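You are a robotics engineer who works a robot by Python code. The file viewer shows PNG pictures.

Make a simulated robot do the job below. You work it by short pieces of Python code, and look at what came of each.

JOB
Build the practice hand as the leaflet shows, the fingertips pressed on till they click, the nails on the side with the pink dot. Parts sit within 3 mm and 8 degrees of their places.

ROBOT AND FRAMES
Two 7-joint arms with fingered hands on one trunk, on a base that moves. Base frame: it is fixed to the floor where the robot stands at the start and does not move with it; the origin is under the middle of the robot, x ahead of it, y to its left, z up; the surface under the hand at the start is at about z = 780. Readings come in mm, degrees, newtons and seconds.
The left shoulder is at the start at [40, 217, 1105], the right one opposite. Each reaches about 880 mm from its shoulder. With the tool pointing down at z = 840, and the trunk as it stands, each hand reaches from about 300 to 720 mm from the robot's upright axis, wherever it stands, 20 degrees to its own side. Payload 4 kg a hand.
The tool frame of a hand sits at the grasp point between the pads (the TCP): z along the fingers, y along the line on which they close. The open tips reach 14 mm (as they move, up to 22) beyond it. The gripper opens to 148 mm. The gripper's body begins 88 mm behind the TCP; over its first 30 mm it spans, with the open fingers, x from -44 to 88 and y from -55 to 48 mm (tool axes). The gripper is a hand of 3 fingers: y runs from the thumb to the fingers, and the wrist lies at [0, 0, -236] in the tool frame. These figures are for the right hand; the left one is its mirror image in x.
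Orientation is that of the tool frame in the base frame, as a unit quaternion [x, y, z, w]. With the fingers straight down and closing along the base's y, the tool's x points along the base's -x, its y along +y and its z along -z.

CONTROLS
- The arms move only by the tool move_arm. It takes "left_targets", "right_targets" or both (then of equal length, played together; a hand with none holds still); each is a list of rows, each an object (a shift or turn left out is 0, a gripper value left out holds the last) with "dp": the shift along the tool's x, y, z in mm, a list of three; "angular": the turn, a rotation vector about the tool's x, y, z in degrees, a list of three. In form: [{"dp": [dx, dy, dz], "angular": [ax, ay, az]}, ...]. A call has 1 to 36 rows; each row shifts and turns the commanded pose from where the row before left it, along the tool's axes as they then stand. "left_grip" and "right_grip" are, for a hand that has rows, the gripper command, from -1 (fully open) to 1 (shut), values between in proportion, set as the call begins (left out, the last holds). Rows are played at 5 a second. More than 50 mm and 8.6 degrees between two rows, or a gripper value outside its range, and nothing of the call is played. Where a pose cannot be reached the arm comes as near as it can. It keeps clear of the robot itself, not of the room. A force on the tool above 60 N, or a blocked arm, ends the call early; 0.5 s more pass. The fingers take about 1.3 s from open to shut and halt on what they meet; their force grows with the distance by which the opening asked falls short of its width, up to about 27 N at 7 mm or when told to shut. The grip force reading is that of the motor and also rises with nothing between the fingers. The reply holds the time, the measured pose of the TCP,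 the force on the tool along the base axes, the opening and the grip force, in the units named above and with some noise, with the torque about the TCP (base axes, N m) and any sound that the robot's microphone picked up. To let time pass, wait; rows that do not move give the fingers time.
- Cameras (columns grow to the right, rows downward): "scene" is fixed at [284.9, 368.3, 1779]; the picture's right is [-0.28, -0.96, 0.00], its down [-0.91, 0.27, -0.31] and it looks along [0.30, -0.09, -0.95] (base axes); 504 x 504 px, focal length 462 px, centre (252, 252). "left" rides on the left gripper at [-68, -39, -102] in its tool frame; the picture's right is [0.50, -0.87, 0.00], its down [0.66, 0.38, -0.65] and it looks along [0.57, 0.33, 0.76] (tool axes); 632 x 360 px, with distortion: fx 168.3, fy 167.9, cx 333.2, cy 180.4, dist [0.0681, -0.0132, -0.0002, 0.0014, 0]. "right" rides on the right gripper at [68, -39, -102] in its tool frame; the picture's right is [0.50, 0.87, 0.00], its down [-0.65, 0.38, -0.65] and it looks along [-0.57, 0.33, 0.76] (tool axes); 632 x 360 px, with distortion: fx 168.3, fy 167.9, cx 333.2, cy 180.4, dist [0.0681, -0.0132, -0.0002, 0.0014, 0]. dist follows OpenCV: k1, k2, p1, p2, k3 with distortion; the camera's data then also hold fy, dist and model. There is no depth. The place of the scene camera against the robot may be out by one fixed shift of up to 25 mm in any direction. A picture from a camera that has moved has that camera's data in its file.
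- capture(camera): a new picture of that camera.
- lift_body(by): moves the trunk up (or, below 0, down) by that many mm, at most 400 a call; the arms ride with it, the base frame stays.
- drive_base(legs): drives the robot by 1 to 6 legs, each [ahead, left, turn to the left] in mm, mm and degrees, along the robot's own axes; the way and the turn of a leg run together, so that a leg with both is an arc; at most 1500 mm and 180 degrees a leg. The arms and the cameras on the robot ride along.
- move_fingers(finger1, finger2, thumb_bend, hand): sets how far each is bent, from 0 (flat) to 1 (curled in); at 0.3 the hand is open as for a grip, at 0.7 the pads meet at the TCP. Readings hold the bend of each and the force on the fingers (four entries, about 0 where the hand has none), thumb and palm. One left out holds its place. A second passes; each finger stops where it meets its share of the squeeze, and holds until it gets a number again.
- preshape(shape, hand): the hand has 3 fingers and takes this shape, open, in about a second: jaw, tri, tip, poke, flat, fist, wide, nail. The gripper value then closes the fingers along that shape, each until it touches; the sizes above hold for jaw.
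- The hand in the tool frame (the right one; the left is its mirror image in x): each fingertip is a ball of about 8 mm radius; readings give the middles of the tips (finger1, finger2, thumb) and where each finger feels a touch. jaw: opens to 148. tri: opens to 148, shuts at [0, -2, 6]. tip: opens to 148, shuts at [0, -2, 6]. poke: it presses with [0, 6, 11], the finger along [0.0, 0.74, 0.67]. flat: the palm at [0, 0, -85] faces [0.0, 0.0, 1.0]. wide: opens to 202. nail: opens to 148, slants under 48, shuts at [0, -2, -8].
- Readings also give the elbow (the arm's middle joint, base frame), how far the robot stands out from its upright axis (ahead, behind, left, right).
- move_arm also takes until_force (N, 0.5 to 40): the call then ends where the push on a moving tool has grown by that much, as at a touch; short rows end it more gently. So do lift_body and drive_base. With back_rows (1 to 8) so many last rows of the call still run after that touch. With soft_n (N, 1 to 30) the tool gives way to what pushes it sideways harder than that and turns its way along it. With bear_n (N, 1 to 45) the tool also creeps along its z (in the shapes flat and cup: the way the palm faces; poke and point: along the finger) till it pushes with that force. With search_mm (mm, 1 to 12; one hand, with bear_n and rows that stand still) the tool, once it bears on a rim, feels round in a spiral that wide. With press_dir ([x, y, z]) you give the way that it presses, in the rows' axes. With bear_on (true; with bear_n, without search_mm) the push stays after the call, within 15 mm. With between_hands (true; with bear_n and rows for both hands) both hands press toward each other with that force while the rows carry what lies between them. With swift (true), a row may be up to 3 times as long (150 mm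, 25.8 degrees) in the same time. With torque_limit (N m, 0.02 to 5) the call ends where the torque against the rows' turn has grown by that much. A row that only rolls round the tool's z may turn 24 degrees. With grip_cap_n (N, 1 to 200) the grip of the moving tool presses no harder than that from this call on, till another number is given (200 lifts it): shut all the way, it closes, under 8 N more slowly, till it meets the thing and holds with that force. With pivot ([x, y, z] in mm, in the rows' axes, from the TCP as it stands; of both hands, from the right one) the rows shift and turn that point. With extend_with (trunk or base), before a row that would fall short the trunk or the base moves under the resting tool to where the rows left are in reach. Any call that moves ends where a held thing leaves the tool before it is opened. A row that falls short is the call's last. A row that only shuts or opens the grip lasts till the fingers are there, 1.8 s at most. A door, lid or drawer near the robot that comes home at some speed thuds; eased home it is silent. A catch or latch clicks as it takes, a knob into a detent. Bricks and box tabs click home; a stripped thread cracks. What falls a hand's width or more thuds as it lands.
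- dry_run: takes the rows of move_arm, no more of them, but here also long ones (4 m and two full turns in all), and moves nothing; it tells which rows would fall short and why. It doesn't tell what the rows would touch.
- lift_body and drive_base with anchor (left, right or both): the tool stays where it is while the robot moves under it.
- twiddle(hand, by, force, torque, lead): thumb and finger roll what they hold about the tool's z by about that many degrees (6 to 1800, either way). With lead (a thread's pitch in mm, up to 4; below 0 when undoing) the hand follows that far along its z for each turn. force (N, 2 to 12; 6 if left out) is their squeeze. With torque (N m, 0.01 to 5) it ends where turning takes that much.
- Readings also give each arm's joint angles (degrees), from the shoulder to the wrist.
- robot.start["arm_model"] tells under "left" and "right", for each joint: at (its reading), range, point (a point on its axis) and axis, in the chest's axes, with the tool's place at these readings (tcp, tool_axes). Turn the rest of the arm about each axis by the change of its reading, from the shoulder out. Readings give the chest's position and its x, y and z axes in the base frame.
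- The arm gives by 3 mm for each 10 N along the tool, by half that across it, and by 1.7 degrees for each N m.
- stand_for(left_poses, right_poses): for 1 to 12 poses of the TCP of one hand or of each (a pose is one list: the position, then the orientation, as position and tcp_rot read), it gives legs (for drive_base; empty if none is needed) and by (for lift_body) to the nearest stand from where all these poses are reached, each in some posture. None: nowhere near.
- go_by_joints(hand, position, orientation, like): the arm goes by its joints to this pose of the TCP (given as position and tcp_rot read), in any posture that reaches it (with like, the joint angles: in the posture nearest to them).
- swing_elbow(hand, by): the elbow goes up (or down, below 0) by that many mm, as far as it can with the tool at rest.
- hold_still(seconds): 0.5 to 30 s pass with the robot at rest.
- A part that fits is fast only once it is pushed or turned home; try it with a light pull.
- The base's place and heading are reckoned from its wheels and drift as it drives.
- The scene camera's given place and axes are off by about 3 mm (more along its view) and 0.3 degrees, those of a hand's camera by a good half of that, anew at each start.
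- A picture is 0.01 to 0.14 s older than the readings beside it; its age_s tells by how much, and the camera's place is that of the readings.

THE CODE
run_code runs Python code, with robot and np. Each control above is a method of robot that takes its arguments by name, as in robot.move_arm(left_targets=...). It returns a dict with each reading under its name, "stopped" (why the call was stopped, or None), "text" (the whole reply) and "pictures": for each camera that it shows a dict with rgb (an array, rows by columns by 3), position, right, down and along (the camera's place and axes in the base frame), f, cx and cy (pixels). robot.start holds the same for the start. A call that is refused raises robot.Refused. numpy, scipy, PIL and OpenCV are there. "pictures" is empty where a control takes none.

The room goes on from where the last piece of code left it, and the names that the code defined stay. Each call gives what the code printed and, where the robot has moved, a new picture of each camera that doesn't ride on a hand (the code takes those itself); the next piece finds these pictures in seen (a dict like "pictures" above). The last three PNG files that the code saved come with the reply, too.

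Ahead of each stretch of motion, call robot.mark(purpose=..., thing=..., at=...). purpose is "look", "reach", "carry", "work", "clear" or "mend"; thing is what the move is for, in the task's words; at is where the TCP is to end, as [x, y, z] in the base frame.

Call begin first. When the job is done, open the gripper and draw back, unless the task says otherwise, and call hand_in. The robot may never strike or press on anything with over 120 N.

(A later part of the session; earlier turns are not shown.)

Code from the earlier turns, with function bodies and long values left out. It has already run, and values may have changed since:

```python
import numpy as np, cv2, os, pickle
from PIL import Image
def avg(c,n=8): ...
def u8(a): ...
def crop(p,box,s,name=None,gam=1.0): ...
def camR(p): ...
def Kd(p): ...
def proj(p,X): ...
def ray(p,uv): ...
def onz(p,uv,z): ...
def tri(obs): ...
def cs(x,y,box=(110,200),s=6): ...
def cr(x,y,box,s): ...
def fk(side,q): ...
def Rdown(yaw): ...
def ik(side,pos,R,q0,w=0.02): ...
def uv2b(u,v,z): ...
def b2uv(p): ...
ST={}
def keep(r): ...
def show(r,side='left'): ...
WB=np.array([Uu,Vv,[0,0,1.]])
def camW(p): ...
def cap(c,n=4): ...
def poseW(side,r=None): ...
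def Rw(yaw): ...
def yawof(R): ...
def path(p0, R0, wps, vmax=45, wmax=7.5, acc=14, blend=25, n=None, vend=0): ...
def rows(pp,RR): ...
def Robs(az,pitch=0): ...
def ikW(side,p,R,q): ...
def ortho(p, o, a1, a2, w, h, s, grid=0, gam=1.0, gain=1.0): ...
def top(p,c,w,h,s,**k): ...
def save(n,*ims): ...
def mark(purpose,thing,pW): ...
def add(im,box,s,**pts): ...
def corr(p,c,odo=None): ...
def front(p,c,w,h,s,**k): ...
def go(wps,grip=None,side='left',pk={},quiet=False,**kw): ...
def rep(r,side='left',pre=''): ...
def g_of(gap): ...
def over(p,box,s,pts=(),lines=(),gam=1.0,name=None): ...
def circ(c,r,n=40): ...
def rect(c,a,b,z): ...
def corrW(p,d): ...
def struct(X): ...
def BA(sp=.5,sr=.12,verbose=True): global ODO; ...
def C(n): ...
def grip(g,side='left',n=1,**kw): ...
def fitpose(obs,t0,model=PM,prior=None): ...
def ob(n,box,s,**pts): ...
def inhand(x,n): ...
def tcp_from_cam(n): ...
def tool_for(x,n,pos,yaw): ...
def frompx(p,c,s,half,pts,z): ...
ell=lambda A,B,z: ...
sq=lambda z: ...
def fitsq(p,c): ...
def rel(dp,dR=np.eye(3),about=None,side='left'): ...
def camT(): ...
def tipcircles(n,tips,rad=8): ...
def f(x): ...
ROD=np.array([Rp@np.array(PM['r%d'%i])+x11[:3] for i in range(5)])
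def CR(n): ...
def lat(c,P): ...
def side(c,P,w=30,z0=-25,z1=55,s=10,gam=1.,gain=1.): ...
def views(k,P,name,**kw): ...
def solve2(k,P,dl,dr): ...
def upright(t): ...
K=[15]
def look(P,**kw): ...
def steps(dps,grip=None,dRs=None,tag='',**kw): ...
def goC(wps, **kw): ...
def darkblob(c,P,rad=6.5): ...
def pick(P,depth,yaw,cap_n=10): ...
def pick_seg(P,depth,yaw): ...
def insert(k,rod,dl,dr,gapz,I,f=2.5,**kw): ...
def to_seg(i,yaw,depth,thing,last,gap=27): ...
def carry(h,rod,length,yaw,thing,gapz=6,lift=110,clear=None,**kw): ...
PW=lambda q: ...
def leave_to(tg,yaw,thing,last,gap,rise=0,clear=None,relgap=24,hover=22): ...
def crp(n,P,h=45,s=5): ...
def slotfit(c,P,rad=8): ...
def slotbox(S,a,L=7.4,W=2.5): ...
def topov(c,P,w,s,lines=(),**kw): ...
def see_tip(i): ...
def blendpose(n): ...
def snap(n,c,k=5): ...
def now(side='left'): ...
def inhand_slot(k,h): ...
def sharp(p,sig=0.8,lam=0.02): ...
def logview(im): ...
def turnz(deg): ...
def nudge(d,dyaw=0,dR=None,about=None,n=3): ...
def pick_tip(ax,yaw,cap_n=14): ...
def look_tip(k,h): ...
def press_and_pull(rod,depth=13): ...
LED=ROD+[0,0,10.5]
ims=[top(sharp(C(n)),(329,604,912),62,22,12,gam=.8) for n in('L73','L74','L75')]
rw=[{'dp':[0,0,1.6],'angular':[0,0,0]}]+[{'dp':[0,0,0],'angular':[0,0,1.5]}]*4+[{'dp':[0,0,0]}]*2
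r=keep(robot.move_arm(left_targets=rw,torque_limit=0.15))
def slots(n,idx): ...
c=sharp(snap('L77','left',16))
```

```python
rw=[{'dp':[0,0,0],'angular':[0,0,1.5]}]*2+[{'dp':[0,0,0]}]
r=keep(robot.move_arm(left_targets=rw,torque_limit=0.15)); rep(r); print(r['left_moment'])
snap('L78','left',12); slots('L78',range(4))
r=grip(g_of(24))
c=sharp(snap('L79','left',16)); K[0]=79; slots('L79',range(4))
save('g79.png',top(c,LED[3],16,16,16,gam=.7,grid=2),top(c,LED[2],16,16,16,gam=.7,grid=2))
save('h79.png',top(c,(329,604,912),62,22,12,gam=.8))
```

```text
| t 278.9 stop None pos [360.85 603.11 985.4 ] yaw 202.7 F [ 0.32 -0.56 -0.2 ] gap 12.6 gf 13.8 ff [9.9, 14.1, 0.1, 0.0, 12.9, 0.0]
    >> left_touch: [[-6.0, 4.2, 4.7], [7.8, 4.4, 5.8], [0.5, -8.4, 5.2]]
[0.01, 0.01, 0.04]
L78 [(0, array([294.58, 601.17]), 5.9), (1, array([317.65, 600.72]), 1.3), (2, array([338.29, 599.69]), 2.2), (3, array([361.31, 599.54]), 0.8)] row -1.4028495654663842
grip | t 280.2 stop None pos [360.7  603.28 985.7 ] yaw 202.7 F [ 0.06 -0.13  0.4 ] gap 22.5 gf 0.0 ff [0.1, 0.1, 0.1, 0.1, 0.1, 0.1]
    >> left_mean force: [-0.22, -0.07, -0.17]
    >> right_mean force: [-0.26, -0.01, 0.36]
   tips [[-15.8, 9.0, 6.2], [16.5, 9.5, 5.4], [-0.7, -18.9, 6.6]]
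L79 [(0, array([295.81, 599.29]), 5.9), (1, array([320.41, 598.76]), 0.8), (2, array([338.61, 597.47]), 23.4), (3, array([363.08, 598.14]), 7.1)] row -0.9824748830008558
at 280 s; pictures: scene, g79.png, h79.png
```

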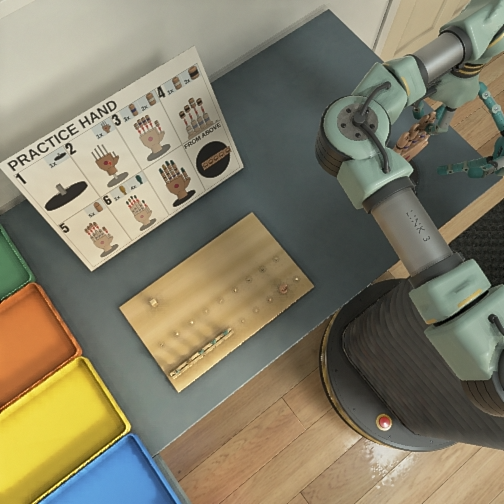

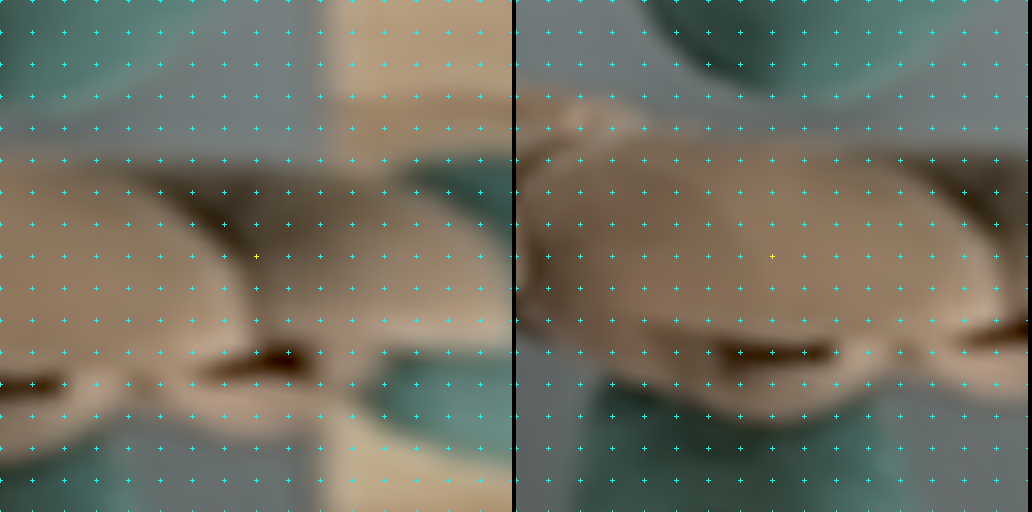

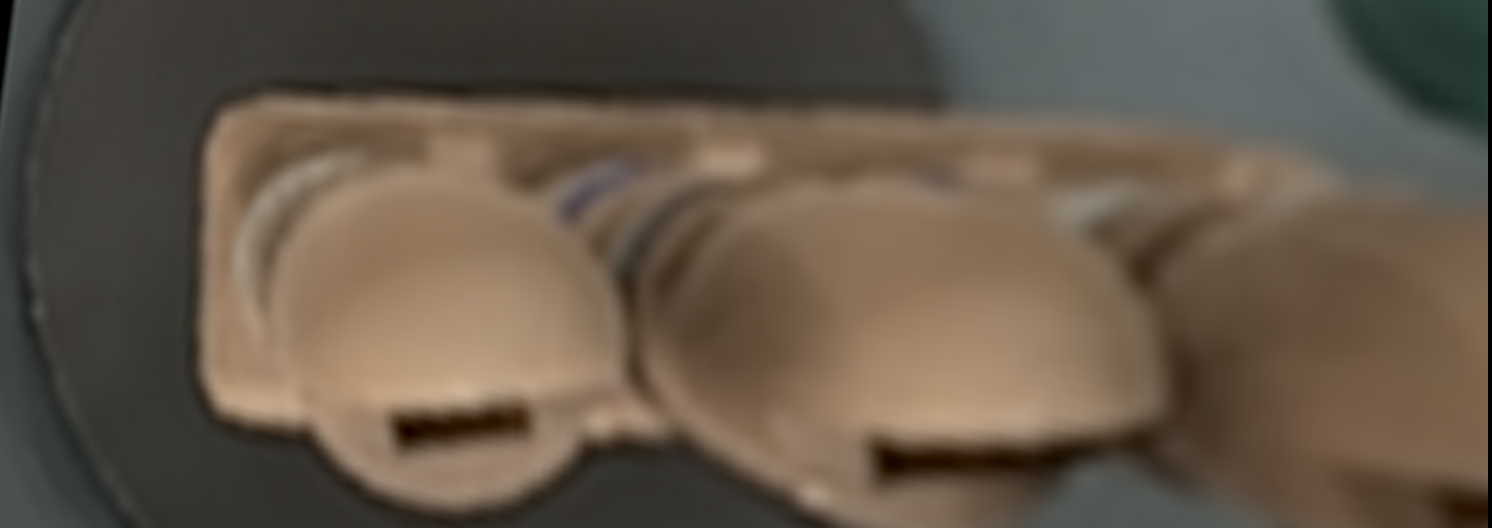

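```python
a,R=now(); mark('clear','fingertip',[362,604,1032])
r=goC([(a+[1,-1.5,42],Rw(205),8),(np.array([360,602,1032.]),Rw(222))],grip=g_of(27),pk=dict(vmax=20,acc=10),still=1)
c=sharp(snap('L80','left',20)); K[0]=80; LED=ROD+[0,0,10.5]; o=slots('L80',range(4))
save('g80.png',*[top(c,LED[i],12,12,16,gam=.7,grid=2) for i in range(4)])
save('h80.png',top(c,(329,604,912),62,28,12,gam=.8))
q=snap('R80','right'); crop(sharp(q),(280,45,390,215),6,'r80.png');
```

```text
camtcp [ 361.67  602.62 1032.6 ] err [1.67 0.62 0.6 ] tilt [-0.42 -0.06] | t 281.9 stop None pos [ 361.69  602.78 1032.3 ] yaw 222.3 F [ 0.15 -0.17  0.8 ] gap 25.7 gf 0.1 ff [0.0, 0.1, 0.0, 0.0, 0.0, 0.1]
L80 [(0, array([297.08, 600.27]), 7.6), (1, array([319.27, 599.99]), 8.6), (2, array([342.08, 599.69]), 17.1), (3, array([362.99, 599.06]), 0.4)] row -1.0568469254296284
at 282 s; pictures: scene, g80.png, h80.png, r80.png
```

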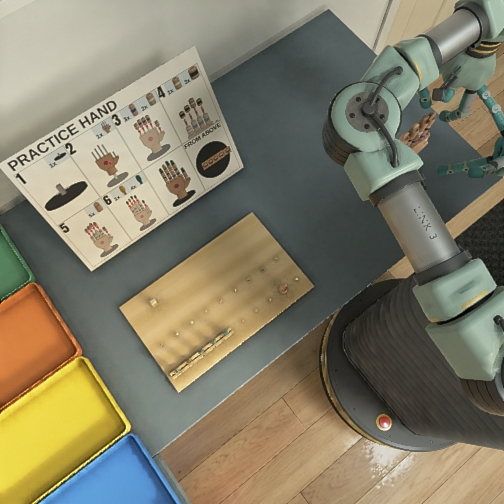

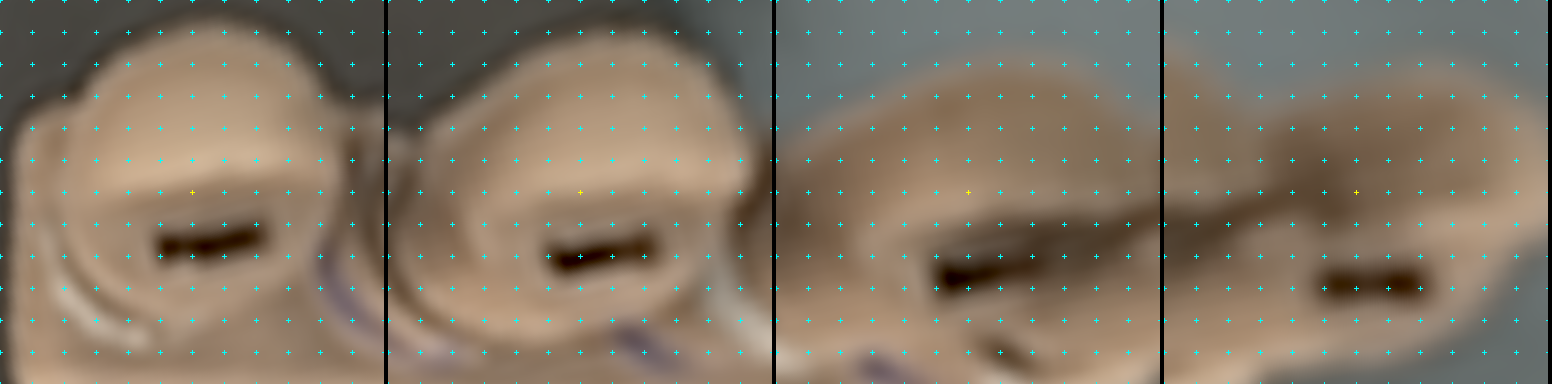

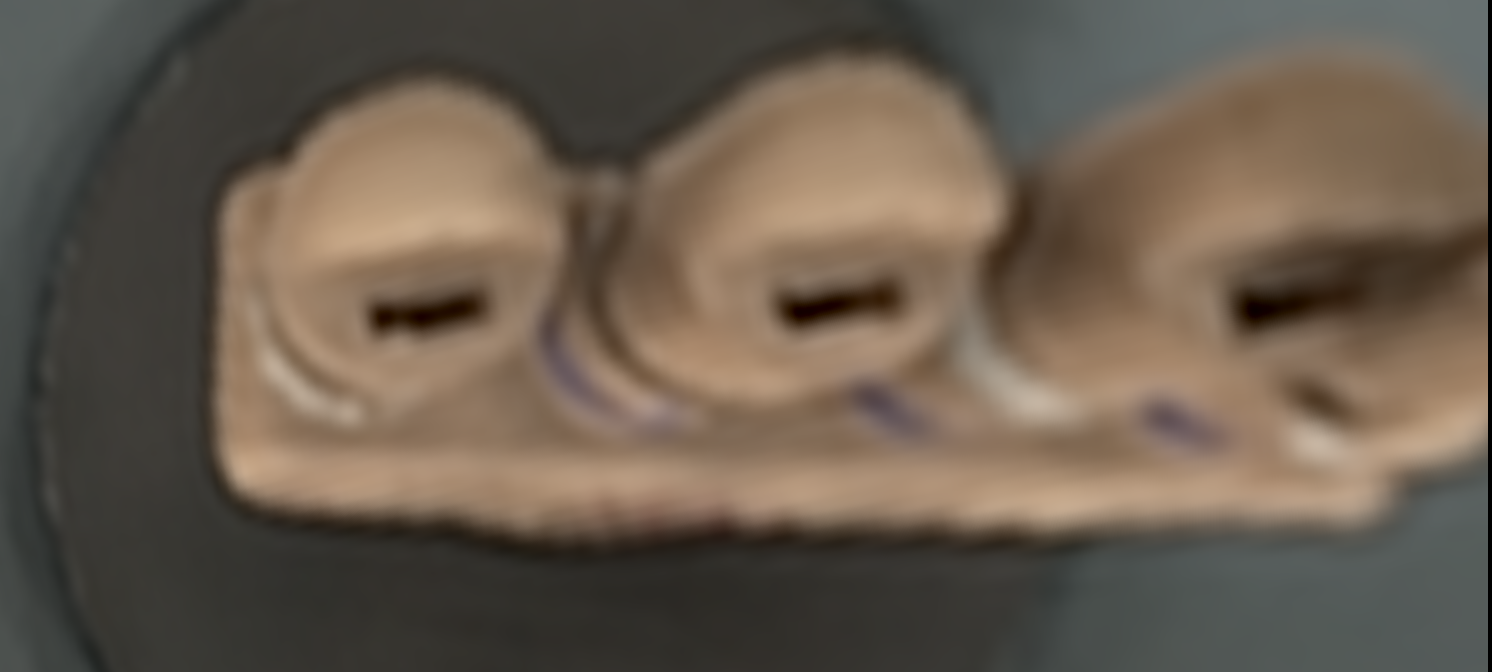

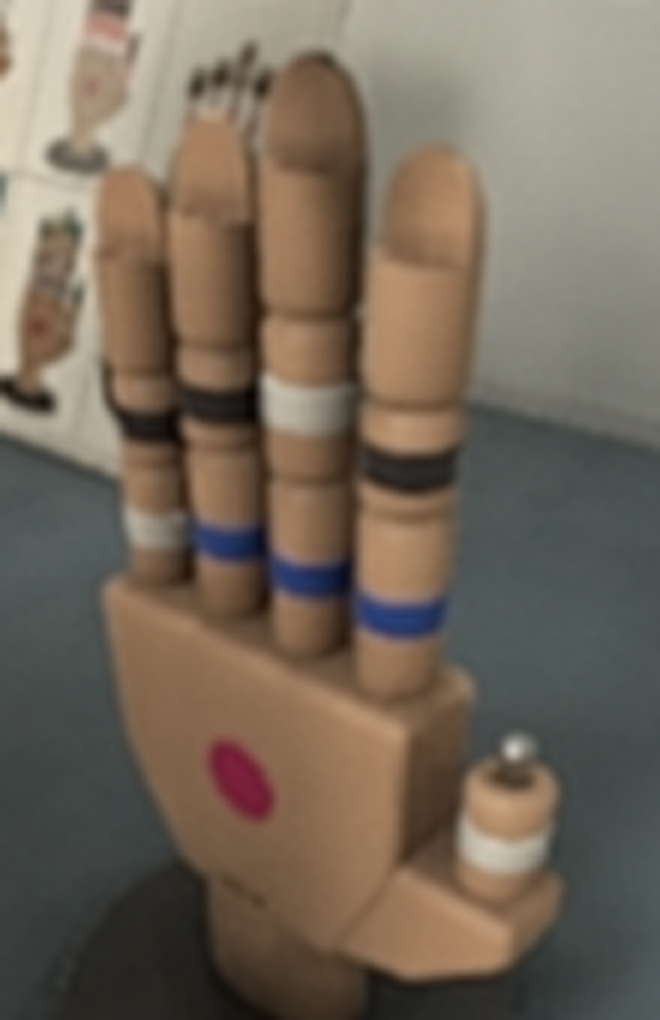

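```python
AX={i:o[i][0]+[0,4,0] for i in range(4)}; AX[0][0]-=.55; AX[1][0]-=.4; AX[2]=(AX[1]+AX[3])/2+[0,0,9]
tg=AX[0]+[0,0,1.5]; mark('mend','little fingertip',tg)
r=goC([(np.array([tg[0],tg[1],1032]),Rw(274),14),(tg+[0,0,24],None)],pk=dict(vmax=30,acc=8),still=1)
K[0]+=1; k=K[0]; c=sharp(snap('L%d'%k,'left',8)); S,a,sz=slotfit(c,AX[0]+[0,-4,0]); print(S,a,sz,now()[0])
snap('R%d'%k,'right'); views(k,AX[0],'v%d.png'%k,z0=-35,z1=40)
```

```text
camtcp [294.29 605.79 998.98] err [-2.24  1.52 -2.84] tilt [ 0.23 -0.05] | t 284.9 stop None pos [294.39 605.75 998.7 ] yaw 274.0 F [0.42 0.8  0.6 ] gap 25.7 gf 0.0 ff [0.1, 0.1, 0.0, 0.0, 0.0, 0.0]
[300.03 600.39 976.33] 13.969191086874208 [8.02 3.31] [294.29 605.79 998.98]
latL [ 0.88 -0.48  0.  ] latR [0.66 0.75 0.  ]
at 285 s; pictures: scene, v81.png
```

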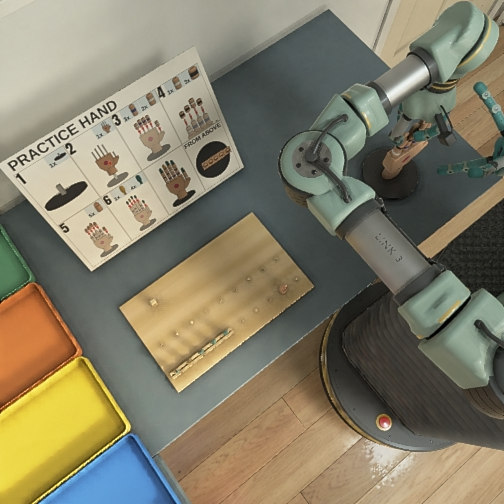

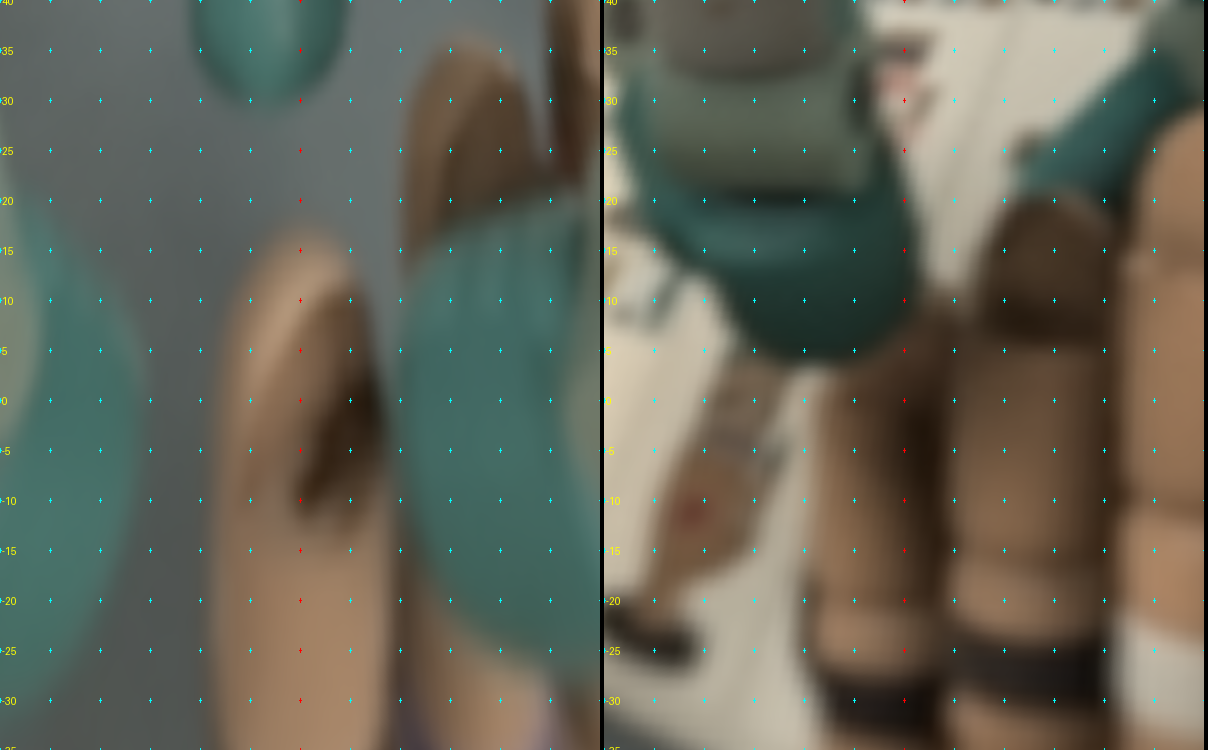

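```python
r=goC([([295.7,603.5,977.5],Rw(274))],pk=dict(vmax=10,acc=6))
r=grip(1,grip_cap_n=10)
k=K[0]=K[0]+1; c0=sharp(snap('L%d'%k,'left',16)); p,R=now()
im0=top(c0,p+[0,0,-1],14,14,18,gam=.6,grid=2)
rw=[{'dp':[0,0,0],'angular':[0,0,2.25]}]*4+[{'dp':[0,0,0]}]
r=keep(robot.move_arm(left_targets=rw,torque_limit=0.15)); rep(r); print(r['left_moment'])
k=K[0]=K[0]+1; c=sharp(snap('L%d'%k,'left',16)); p,R=now()
save('g%d.png'%k,im0,top(c,p+[0,0,-1],14,14,18,gam=.6,grid=2),logview(top(c,p+[0,0,-1],14,14,18)))
save('h%d.png'%k,top(c0,(329,604,912),62,28,6,gam=.8),top(c,(329,604,912),62,28,6,gam=.8))
```

```text
camtcp [296.5  601.98 977.88] err [ 0.8  -1.52  0.38] tilt [-0.21  0.11] | t 286.0 stop None pos [296.55 601.68 977.6 ] yaw 273.9 F [ 0.1  -1.11  0.7 ] gap 25.7 gf 0.0 ff [0.0, 0.1, 0.0, 0.1, 0.0, 0.0]
grip | t 287.2 stop None pos [296.72 601.83 977.5 ] yaw 273.9 F [0.2  0.78 0.  ] gap 11.8 gf 6.9 ff [6.9, 7.7, 0.0, 0.0, 6.7, 0.0]
    >> left_mean force: [0.09, 0.02, 0.05]
    >> left_touch: [[-7.2, 4.9, 5.9], [8.5, 5.5, 5.7], [-0.1, -8.2, 6.2]]
    >> right_mean force: [0.04, 0.01, -0.27]
   tips [[-11.4, 7.5, 6.2], [11.3, 6.8, 5.7], [0.0, -14.3, 5.7]]
 | t 288.8 stop None pos [296.58 602.85 978.3 ] yaw 264.8 F [ 0.69 -0.16 -1.7 ] gap 12.5 gf 10.6 ff [7.9, 8.9, 0.0, 0.0, 7.3, 0.0]
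    >> left_touch: [[-6.0, 5.3, 6.0], [7.8, 4.5, 6.6], [-0.6, -7.6, 5.0]]
[0.01, -0.02, 0.03]
at 289 s; pictures: scene, g83.png, h83.png
```

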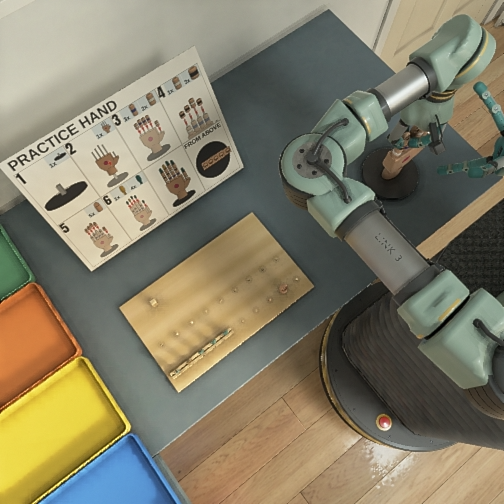

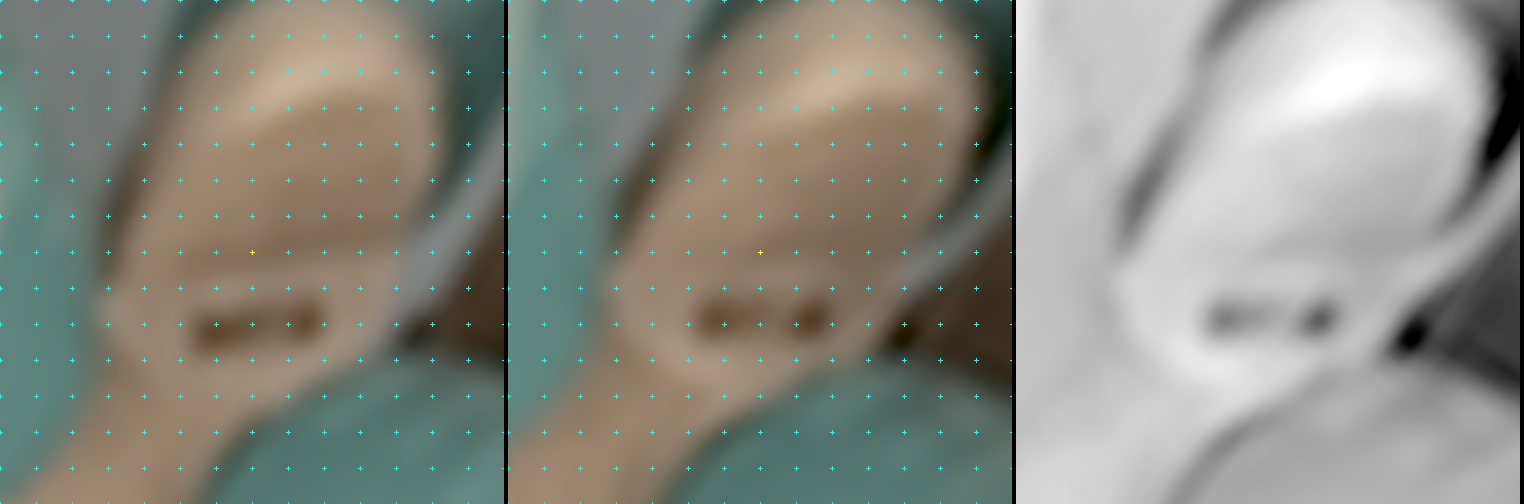

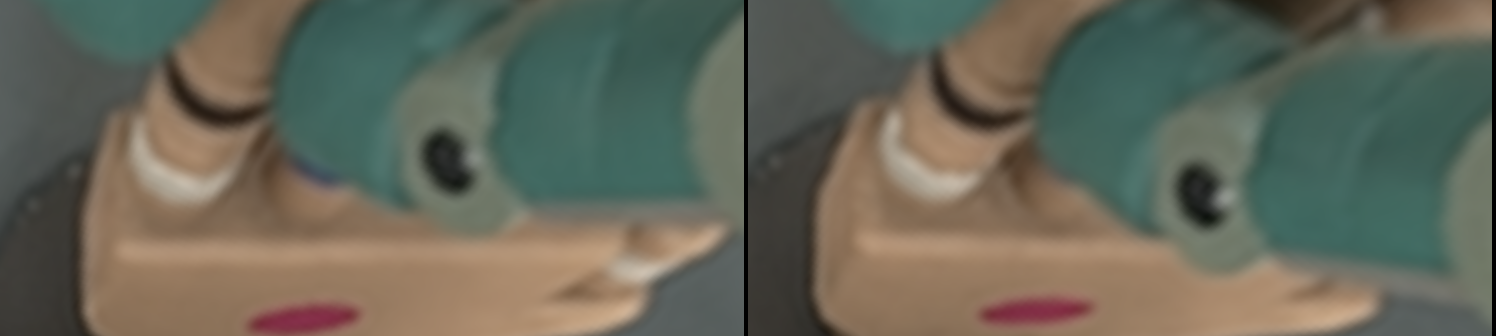

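```python
a,R=now(); r=grip(g_of(24))
tg=np.array([318.8-9,602.5,986.5]); mark('mend','ring fingertip',tg)
r=goC([(a+[0,0,45],Rw(268),10),(np.array([tg[0],tg[1],1022]),Rw(272),8),(tg+[0,0,2],None)],grip=g_of(66),pk=dict(vmax=14,acc=8),still=1)
K[0]+=1; k=K[0]; snap('L%d'%k,'left',12); snap('R%d'%k,'right'); P=np.array([318.8,602.5,985.2]); views(k,P,'v%d.png'%k,z0=-35,z1=40)
c=sharp(C('L%d'%k)); save('g%d.png'%k,top(c,P,30,30,12,gam=.6,grid=2)); print(slotfit(c,P+[0,-4,0]))
```

```text
grip | t 290.2 stop None pos [297.9  602.11 978.4 ] yaw 264.8 F [0.52 0.23 0.4 ] gap 25.8 gf 0.0 ff [0.1, 0.0, 0.0, 0.0, 0.1, 0.0]
    >> left_mean force: [-0.03, 0.01, -0.93]
    >> right_mean force: [-0.07, 0.23, -0.03]
   tips [[-16.2, 9.9, 6.0], [17.7, 9.8, 5.9], [0.2, -19.6, 4.9]]
camtcp [311.22 603.29 988.  ] err [ 1.42  0.79 -0.5 ] tilt [-0.08 -0.12] | t 292.3 stop None pos [312.1  603.51 987.2 ] yaw 272.3 F [-0.52  0.85  0.2 ] gap 66.3 gf 0.0 ff [0.1, 0.0, 0.0, 0.0, 0.0, 0.0]
latL [ 0.84 -0.55  0.  ] latR [0.71 0.7  0.  ]
(array([318.75, 599.32, 985.2 ]), np.float64(4.488860333699476), array([7.81, 2.26]))
at 292 s; pictures: scene, v84.png, g84.png
```

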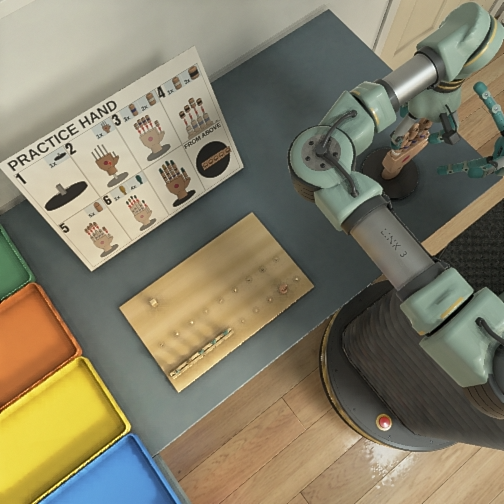

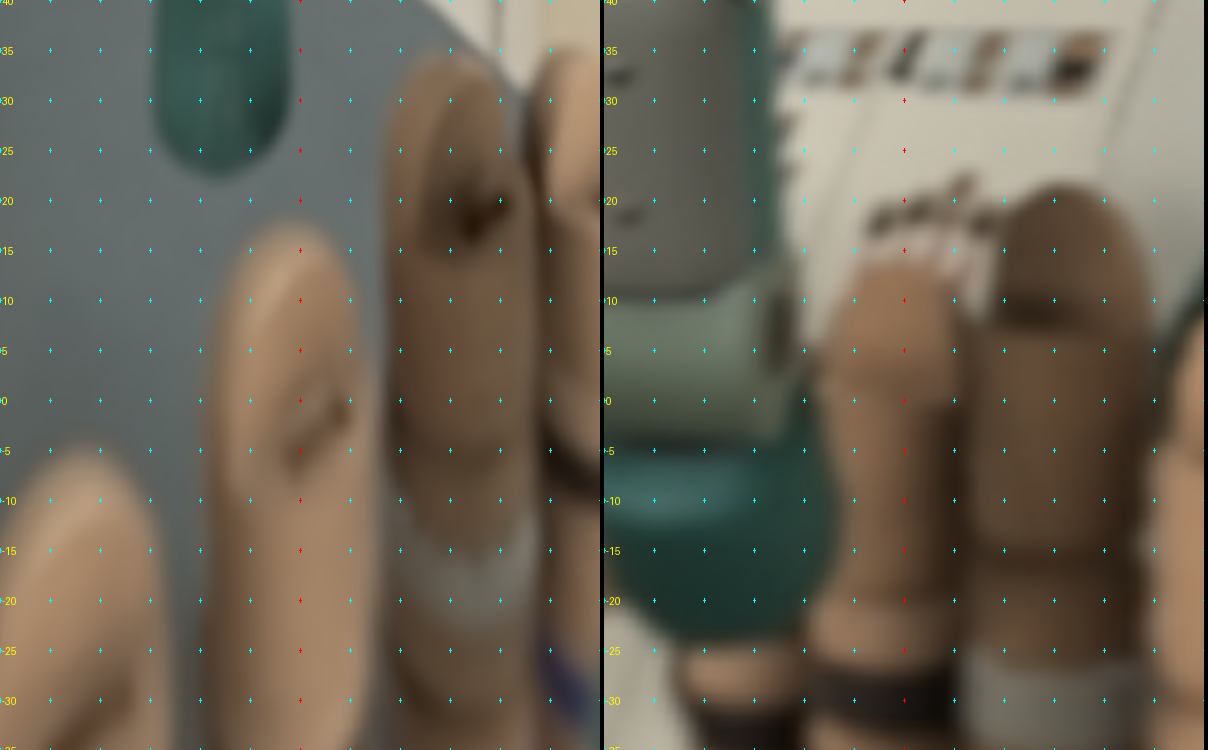

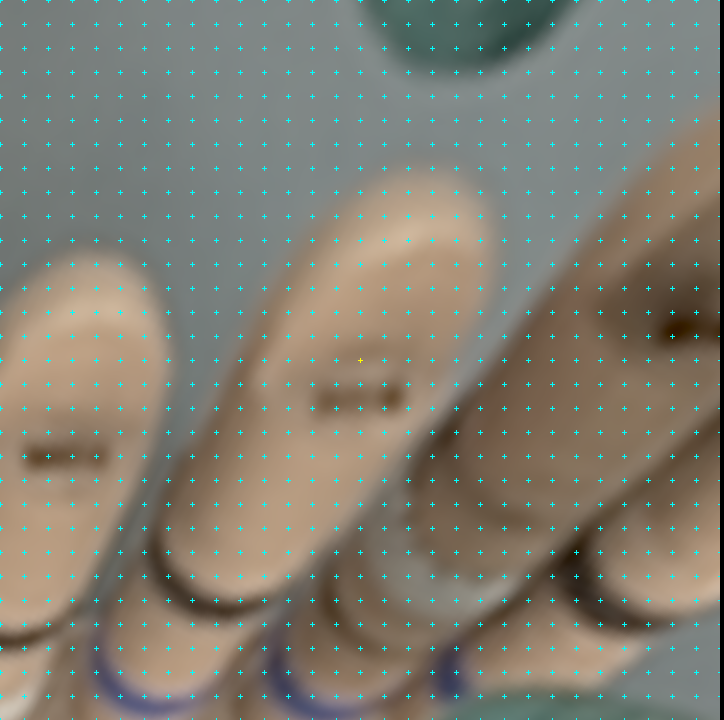

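```python
import inspect
print(now())
```

```text
(array([311.22, 603.29, 988.  ]), array([[-0.04,  1.  , -0.  ],
       [ 1.  ,  0.04, -0.  ],
       [-0.  , -0.  , -1.  ]]))
at 292 s; pictures: none, as the robot has not moved
```

```python
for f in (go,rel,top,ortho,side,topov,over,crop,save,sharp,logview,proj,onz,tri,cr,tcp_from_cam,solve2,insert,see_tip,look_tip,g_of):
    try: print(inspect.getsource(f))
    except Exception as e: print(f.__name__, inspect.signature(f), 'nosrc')
k=look(LED[1],z0=-40,z1=40)
save('a%d.png'%k,C('L%d'%k)['rgb'])
print(ST['left_fingertips'], [ (kk,ST[kk]) for kk in ST if 'bend' in kk and 'left' in kk])
```

```text
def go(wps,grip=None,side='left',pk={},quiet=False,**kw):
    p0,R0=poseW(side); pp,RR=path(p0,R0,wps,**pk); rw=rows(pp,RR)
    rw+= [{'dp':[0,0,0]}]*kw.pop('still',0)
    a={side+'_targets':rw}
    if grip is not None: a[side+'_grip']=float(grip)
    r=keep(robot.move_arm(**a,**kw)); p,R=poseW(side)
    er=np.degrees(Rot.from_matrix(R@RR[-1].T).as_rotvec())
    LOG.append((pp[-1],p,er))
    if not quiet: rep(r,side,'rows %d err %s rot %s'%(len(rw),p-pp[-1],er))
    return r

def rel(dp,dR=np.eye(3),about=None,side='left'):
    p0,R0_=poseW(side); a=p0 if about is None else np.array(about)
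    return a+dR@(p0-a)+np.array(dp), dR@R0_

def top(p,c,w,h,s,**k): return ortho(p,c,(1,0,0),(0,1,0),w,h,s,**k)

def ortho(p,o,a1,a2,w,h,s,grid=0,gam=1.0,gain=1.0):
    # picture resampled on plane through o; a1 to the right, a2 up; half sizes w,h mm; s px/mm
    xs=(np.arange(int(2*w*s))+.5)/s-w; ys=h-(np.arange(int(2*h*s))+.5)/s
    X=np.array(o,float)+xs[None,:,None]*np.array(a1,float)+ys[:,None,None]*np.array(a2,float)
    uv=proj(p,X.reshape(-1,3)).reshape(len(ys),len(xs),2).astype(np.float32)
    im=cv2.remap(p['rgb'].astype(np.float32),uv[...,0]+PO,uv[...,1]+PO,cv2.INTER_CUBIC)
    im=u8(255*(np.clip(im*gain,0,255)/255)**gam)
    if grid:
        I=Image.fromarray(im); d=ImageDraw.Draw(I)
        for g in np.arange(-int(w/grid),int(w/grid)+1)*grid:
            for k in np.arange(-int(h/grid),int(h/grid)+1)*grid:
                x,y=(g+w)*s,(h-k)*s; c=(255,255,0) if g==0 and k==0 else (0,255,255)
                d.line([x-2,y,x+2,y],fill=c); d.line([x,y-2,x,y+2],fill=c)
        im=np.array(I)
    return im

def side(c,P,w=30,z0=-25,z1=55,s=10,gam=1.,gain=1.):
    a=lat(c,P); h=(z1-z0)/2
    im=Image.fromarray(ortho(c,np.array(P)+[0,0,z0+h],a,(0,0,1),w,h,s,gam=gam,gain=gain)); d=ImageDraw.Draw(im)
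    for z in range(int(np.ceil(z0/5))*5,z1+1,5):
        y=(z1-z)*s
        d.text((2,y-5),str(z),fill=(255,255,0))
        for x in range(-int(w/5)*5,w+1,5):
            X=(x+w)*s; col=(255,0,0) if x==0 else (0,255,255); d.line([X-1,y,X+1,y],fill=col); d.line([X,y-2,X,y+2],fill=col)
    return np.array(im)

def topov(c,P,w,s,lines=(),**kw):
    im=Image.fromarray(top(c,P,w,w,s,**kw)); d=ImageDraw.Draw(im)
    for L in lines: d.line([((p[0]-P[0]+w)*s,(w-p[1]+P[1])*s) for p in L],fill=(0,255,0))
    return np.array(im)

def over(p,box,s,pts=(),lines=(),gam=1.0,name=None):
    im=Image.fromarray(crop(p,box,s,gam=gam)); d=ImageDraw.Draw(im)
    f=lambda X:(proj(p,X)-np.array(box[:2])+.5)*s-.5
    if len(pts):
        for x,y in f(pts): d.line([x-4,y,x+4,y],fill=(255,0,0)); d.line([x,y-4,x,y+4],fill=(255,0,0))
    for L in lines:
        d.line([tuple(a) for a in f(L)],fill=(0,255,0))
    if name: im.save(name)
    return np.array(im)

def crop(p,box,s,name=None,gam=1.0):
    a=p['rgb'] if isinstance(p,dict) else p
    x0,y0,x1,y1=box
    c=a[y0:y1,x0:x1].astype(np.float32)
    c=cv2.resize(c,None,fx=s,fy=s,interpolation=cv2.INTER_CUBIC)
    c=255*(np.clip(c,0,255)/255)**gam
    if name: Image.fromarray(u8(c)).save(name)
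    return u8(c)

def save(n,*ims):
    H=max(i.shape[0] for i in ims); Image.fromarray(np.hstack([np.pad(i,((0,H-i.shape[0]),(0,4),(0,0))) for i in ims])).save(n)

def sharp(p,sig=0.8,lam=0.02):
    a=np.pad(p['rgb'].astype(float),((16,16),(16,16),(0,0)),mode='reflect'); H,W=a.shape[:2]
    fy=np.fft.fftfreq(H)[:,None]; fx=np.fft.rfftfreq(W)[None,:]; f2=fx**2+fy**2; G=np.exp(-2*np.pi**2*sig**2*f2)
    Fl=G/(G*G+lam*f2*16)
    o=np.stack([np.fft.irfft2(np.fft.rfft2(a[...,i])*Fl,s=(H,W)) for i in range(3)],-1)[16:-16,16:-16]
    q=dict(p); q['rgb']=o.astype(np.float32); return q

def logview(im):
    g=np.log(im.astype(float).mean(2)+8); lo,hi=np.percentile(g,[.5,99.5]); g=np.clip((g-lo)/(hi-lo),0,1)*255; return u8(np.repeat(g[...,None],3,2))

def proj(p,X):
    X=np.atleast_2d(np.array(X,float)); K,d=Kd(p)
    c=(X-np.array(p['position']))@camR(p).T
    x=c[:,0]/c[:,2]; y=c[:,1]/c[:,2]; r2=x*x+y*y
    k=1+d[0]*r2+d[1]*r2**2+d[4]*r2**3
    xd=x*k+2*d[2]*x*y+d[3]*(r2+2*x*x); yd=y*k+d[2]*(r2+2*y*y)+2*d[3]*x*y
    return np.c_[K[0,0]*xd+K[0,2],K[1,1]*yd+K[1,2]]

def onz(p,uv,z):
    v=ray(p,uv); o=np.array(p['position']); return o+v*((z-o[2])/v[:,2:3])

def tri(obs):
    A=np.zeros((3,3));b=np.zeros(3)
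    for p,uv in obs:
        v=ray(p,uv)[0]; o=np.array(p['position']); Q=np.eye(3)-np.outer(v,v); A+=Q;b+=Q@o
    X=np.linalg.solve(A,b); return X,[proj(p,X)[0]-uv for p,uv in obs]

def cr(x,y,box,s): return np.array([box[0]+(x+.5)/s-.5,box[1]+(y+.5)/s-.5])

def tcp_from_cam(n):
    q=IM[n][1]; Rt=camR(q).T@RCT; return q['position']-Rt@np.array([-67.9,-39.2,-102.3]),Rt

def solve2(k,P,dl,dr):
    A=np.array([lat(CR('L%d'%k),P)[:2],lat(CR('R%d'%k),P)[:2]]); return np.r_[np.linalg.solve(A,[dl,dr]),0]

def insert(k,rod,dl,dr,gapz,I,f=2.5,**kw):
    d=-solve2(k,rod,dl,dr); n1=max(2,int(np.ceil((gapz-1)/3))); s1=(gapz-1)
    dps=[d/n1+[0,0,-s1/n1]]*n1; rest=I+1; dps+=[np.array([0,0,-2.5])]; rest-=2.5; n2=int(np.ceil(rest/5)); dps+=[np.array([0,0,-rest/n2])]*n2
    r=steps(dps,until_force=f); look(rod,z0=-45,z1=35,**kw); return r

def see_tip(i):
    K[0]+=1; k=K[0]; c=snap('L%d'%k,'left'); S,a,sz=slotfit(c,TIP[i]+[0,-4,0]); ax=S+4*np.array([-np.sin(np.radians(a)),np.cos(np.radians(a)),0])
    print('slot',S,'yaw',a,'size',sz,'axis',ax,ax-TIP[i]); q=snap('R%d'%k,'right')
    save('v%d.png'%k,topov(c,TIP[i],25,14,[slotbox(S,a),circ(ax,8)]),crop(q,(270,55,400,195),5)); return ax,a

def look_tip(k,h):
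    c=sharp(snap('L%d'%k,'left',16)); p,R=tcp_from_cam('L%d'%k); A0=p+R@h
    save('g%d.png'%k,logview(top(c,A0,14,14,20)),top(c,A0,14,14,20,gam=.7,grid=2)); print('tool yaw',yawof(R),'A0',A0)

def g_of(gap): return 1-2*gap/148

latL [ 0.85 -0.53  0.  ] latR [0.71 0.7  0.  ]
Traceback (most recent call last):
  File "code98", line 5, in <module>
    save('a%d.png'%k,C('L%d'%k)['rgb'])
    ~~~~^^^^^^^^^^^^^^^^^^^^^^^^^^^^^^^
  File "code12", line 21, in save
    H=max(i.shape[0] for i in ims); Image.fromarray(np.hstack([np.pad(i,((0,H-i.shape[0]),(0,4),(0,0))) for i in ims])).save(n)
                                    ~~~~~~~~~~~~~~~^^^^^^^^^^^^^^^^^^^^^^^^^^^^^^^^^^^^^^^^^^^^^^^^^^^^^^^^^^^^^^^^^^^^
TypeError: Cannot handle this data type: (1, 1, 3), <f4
at 292 s; pictures: v85.png
```

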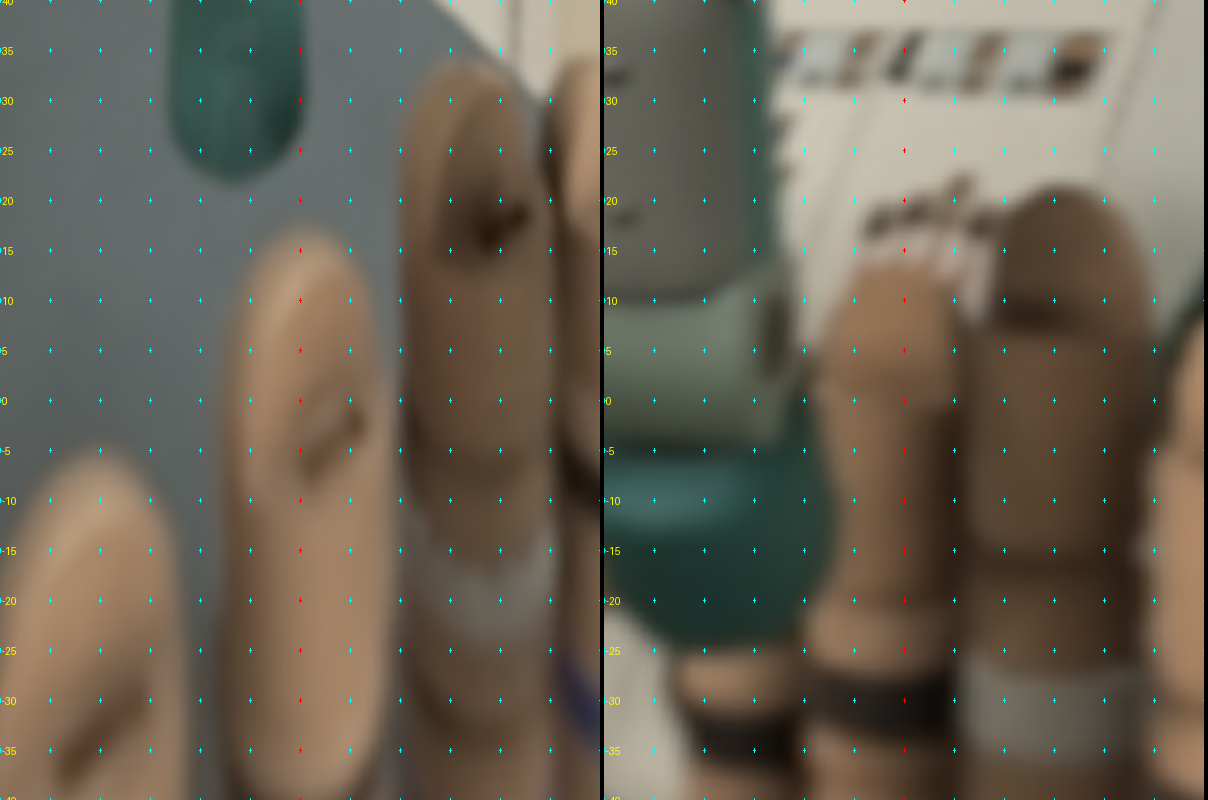

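```python
k=K[0]
save('a%d.png'%k,u8(C('L%d'%k)['rgb']),u8(C('R%d'%k)['rgb']))
print(ST['left_fingertips'], [ (kk,ST[kk]) for kk in ST if 'bend' in kk and 'left' in kk])
print([WB@np.array(t) for t in (ST['left_fingertips'].values() if isinstance(ST['left_fingertips'],dict) else ST['left_fingertips'])])
slots('L%d'%k,[0,1])
print(poseW('left')[0], tcp_from_cam('L%d'%k)[0])
```

```text
[[-36.0, 20.1, 6.1], [36.0, 21.6, 5.3], [-0.6, -41.5, 5.9]] [('left_bend', [0.52, 0.52, 0.52])]
[array([-31.9 , -26.13,   6.1 ]), array([-6.9 , 41.41,  5.3 ]), array([ 38.39, -15.77,   5.9 ])]
L85 [(0, array([296.14, 599.89]), 3.0), (1, array([318.72, 599.31]), 4.0)] row -1.4884730045956673
[312.1  603.51 987.2 ] [311.22 603.29 988.  ]
at 292 s; pictures: a85.png
```

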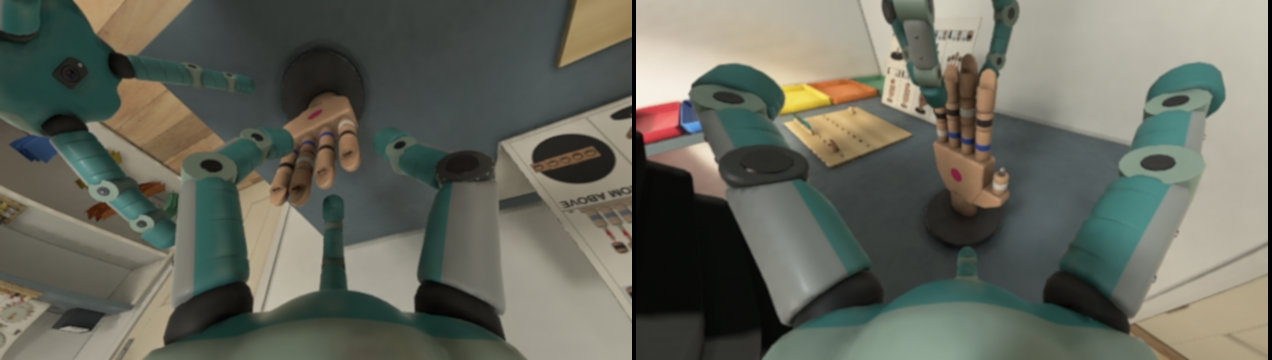

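```python
mark('mend','ring fingertip',now()[0])
r=keep(robot.move_fingers(finger1=0.67,finger2=0.67,hand='left')); rep(r); print(r['left_fingertips'],r['left_bend'],r.get('left_touch'))
k=look(LED[1],z0=-40,z1=40); save('a%d.png'%k,u8(C('L%d'%k)['rgb']),u8(C('R%d'%k)['rgb']))
```

```text
| t 293.6 stop None pos [312.2  603.47 987.3 ] yaw 272.2 F [0.17 0.15 0.7 ] gap 46.1 gf 0.0 ff [0.0, 0.0, 0.0, 0.1, 0.0, 0.0]
    >> left_mean force: [0.16, 0.09, 0.01]
    >> right_mean force: [-0.14, -0.13, 0.3]
[[-25.1, 14.4, 8.8], [25.9, 14.7, 8.4], [-0.6, -41.5, 5.9]] [0.58, 0.57, 0.52] None
latL [ 0.85 -0.53  0.  ] latR [0.71 0.7  0.  ]
at 294 s; pictures: scene, v86.png, a86.png
```

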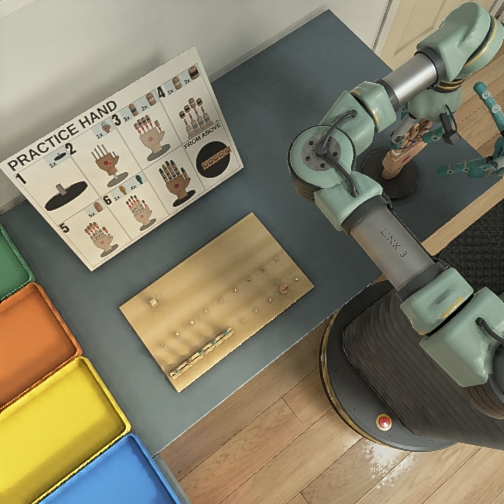

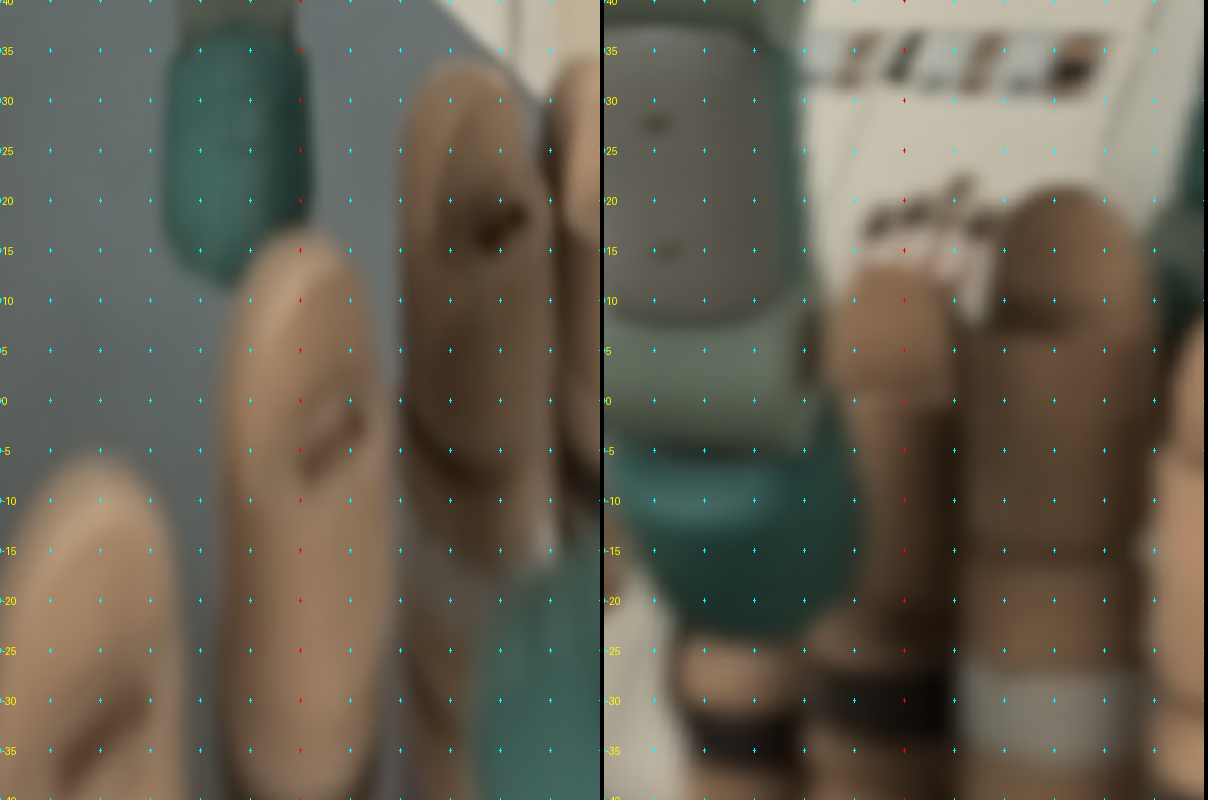

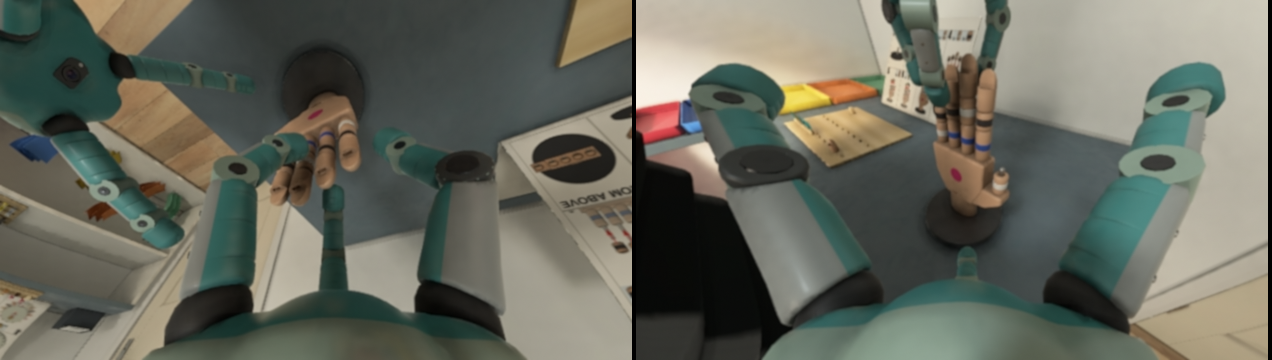

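```python
r=keep(robot.hold_still(seconds=0.6)); rep(r); print(r['left_fingertips'],r['left_bend']); print(r['text'])
```

```text
| t 294.2 stop None pos [312.2  603.47 987.3 ] yaw 272.2 F [ 0.08 -0.89 -0.4 ] gap 38.9 gf 0.1 ff [0.0, 0.0, 0.0, 0.1, 0.1, 0.1]
    >> left_mean force: [0.12, 0.15, -0.14]
    >> right_mean force: [0.33, 0.17, -0.41]
[[-17.6, 9.7, 7.2], [17.5, 9.9, 7.2], [-0.6, -41.5, 5.9]] [0.63, 0.63, 0.52]
time: 294.2
left_position: [675.9, -69.3, 987.3]
left_tcp_rot: [0.979, 0.205, -0.002, 0.0]
left_ft_force: [-0.8, -0.4, -0.4]
left_mean force: [0.12, 0.15, -0.14]
left_moment: [0.02, -0.01, 0.01]
left_finger_gap: 38.9
left_grasp_force: 0.1
left_shape: fingers
left_bend: [0.63, 0.63, 0.52]
left_finger forces: [0.0, 0.0, 0.0, 0.1, 0.1, 0.1]
left_fingertips: [[-17.6, 9.7, 7.2], [17.5, 9.9, 7.2], [-0.6, -41.5, 5.9]]
left_joint angles: [87.3, 3.3, -78.3, 98.0, -136.5, 127.3, 141.4]
left_elbow: [559.7, 184.2, 1166.0]
right_position: [646.1, -166.5, 943.5]
right_tcp_rot: [0.681, 0.192, 0.494, -0.506]
right_ft_force: [-0.9, 0.3, 0.7]
right_mean force: [0.33, 0.17, -0.41]
right_moment: [0.02, 0.01, -0.01]
right_finger_gap: 202.0
right_grasp_force: 0.1
right_shape: wide
right_bend: [0.04, 0.04, 0.0]
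right_finger forces: [0.0, 0.1, 0.0, 0.1, 0.1, 0.0]
right_fingertips: [[95.6, 55.7, -12.6], [-96.4, 55.4, -12.2], [-0.4, -108.7, -13.2]]
right_joint angles: [-26.3, 41.3, -9.9, 141.4, 48.5, -13.0, 109.2]
right_elbow: [375.1, -604.0, 917.2]
trunk travel left (down, up): [-354.0, 152.0]
robot x, y, heading: [258.2, -162.3, 21.5]
stands out: [487.0, 276.0, 278.0, 532.0]
chest position: [264.4, -159.6, 1177.9]
chest axes: [[0.9316, 0.3634, -0.003], [-0.3634, 0.9316, 0.0015], [0.0033, -0.0003, 1.0]]
at 294 s; pictures: scene
```

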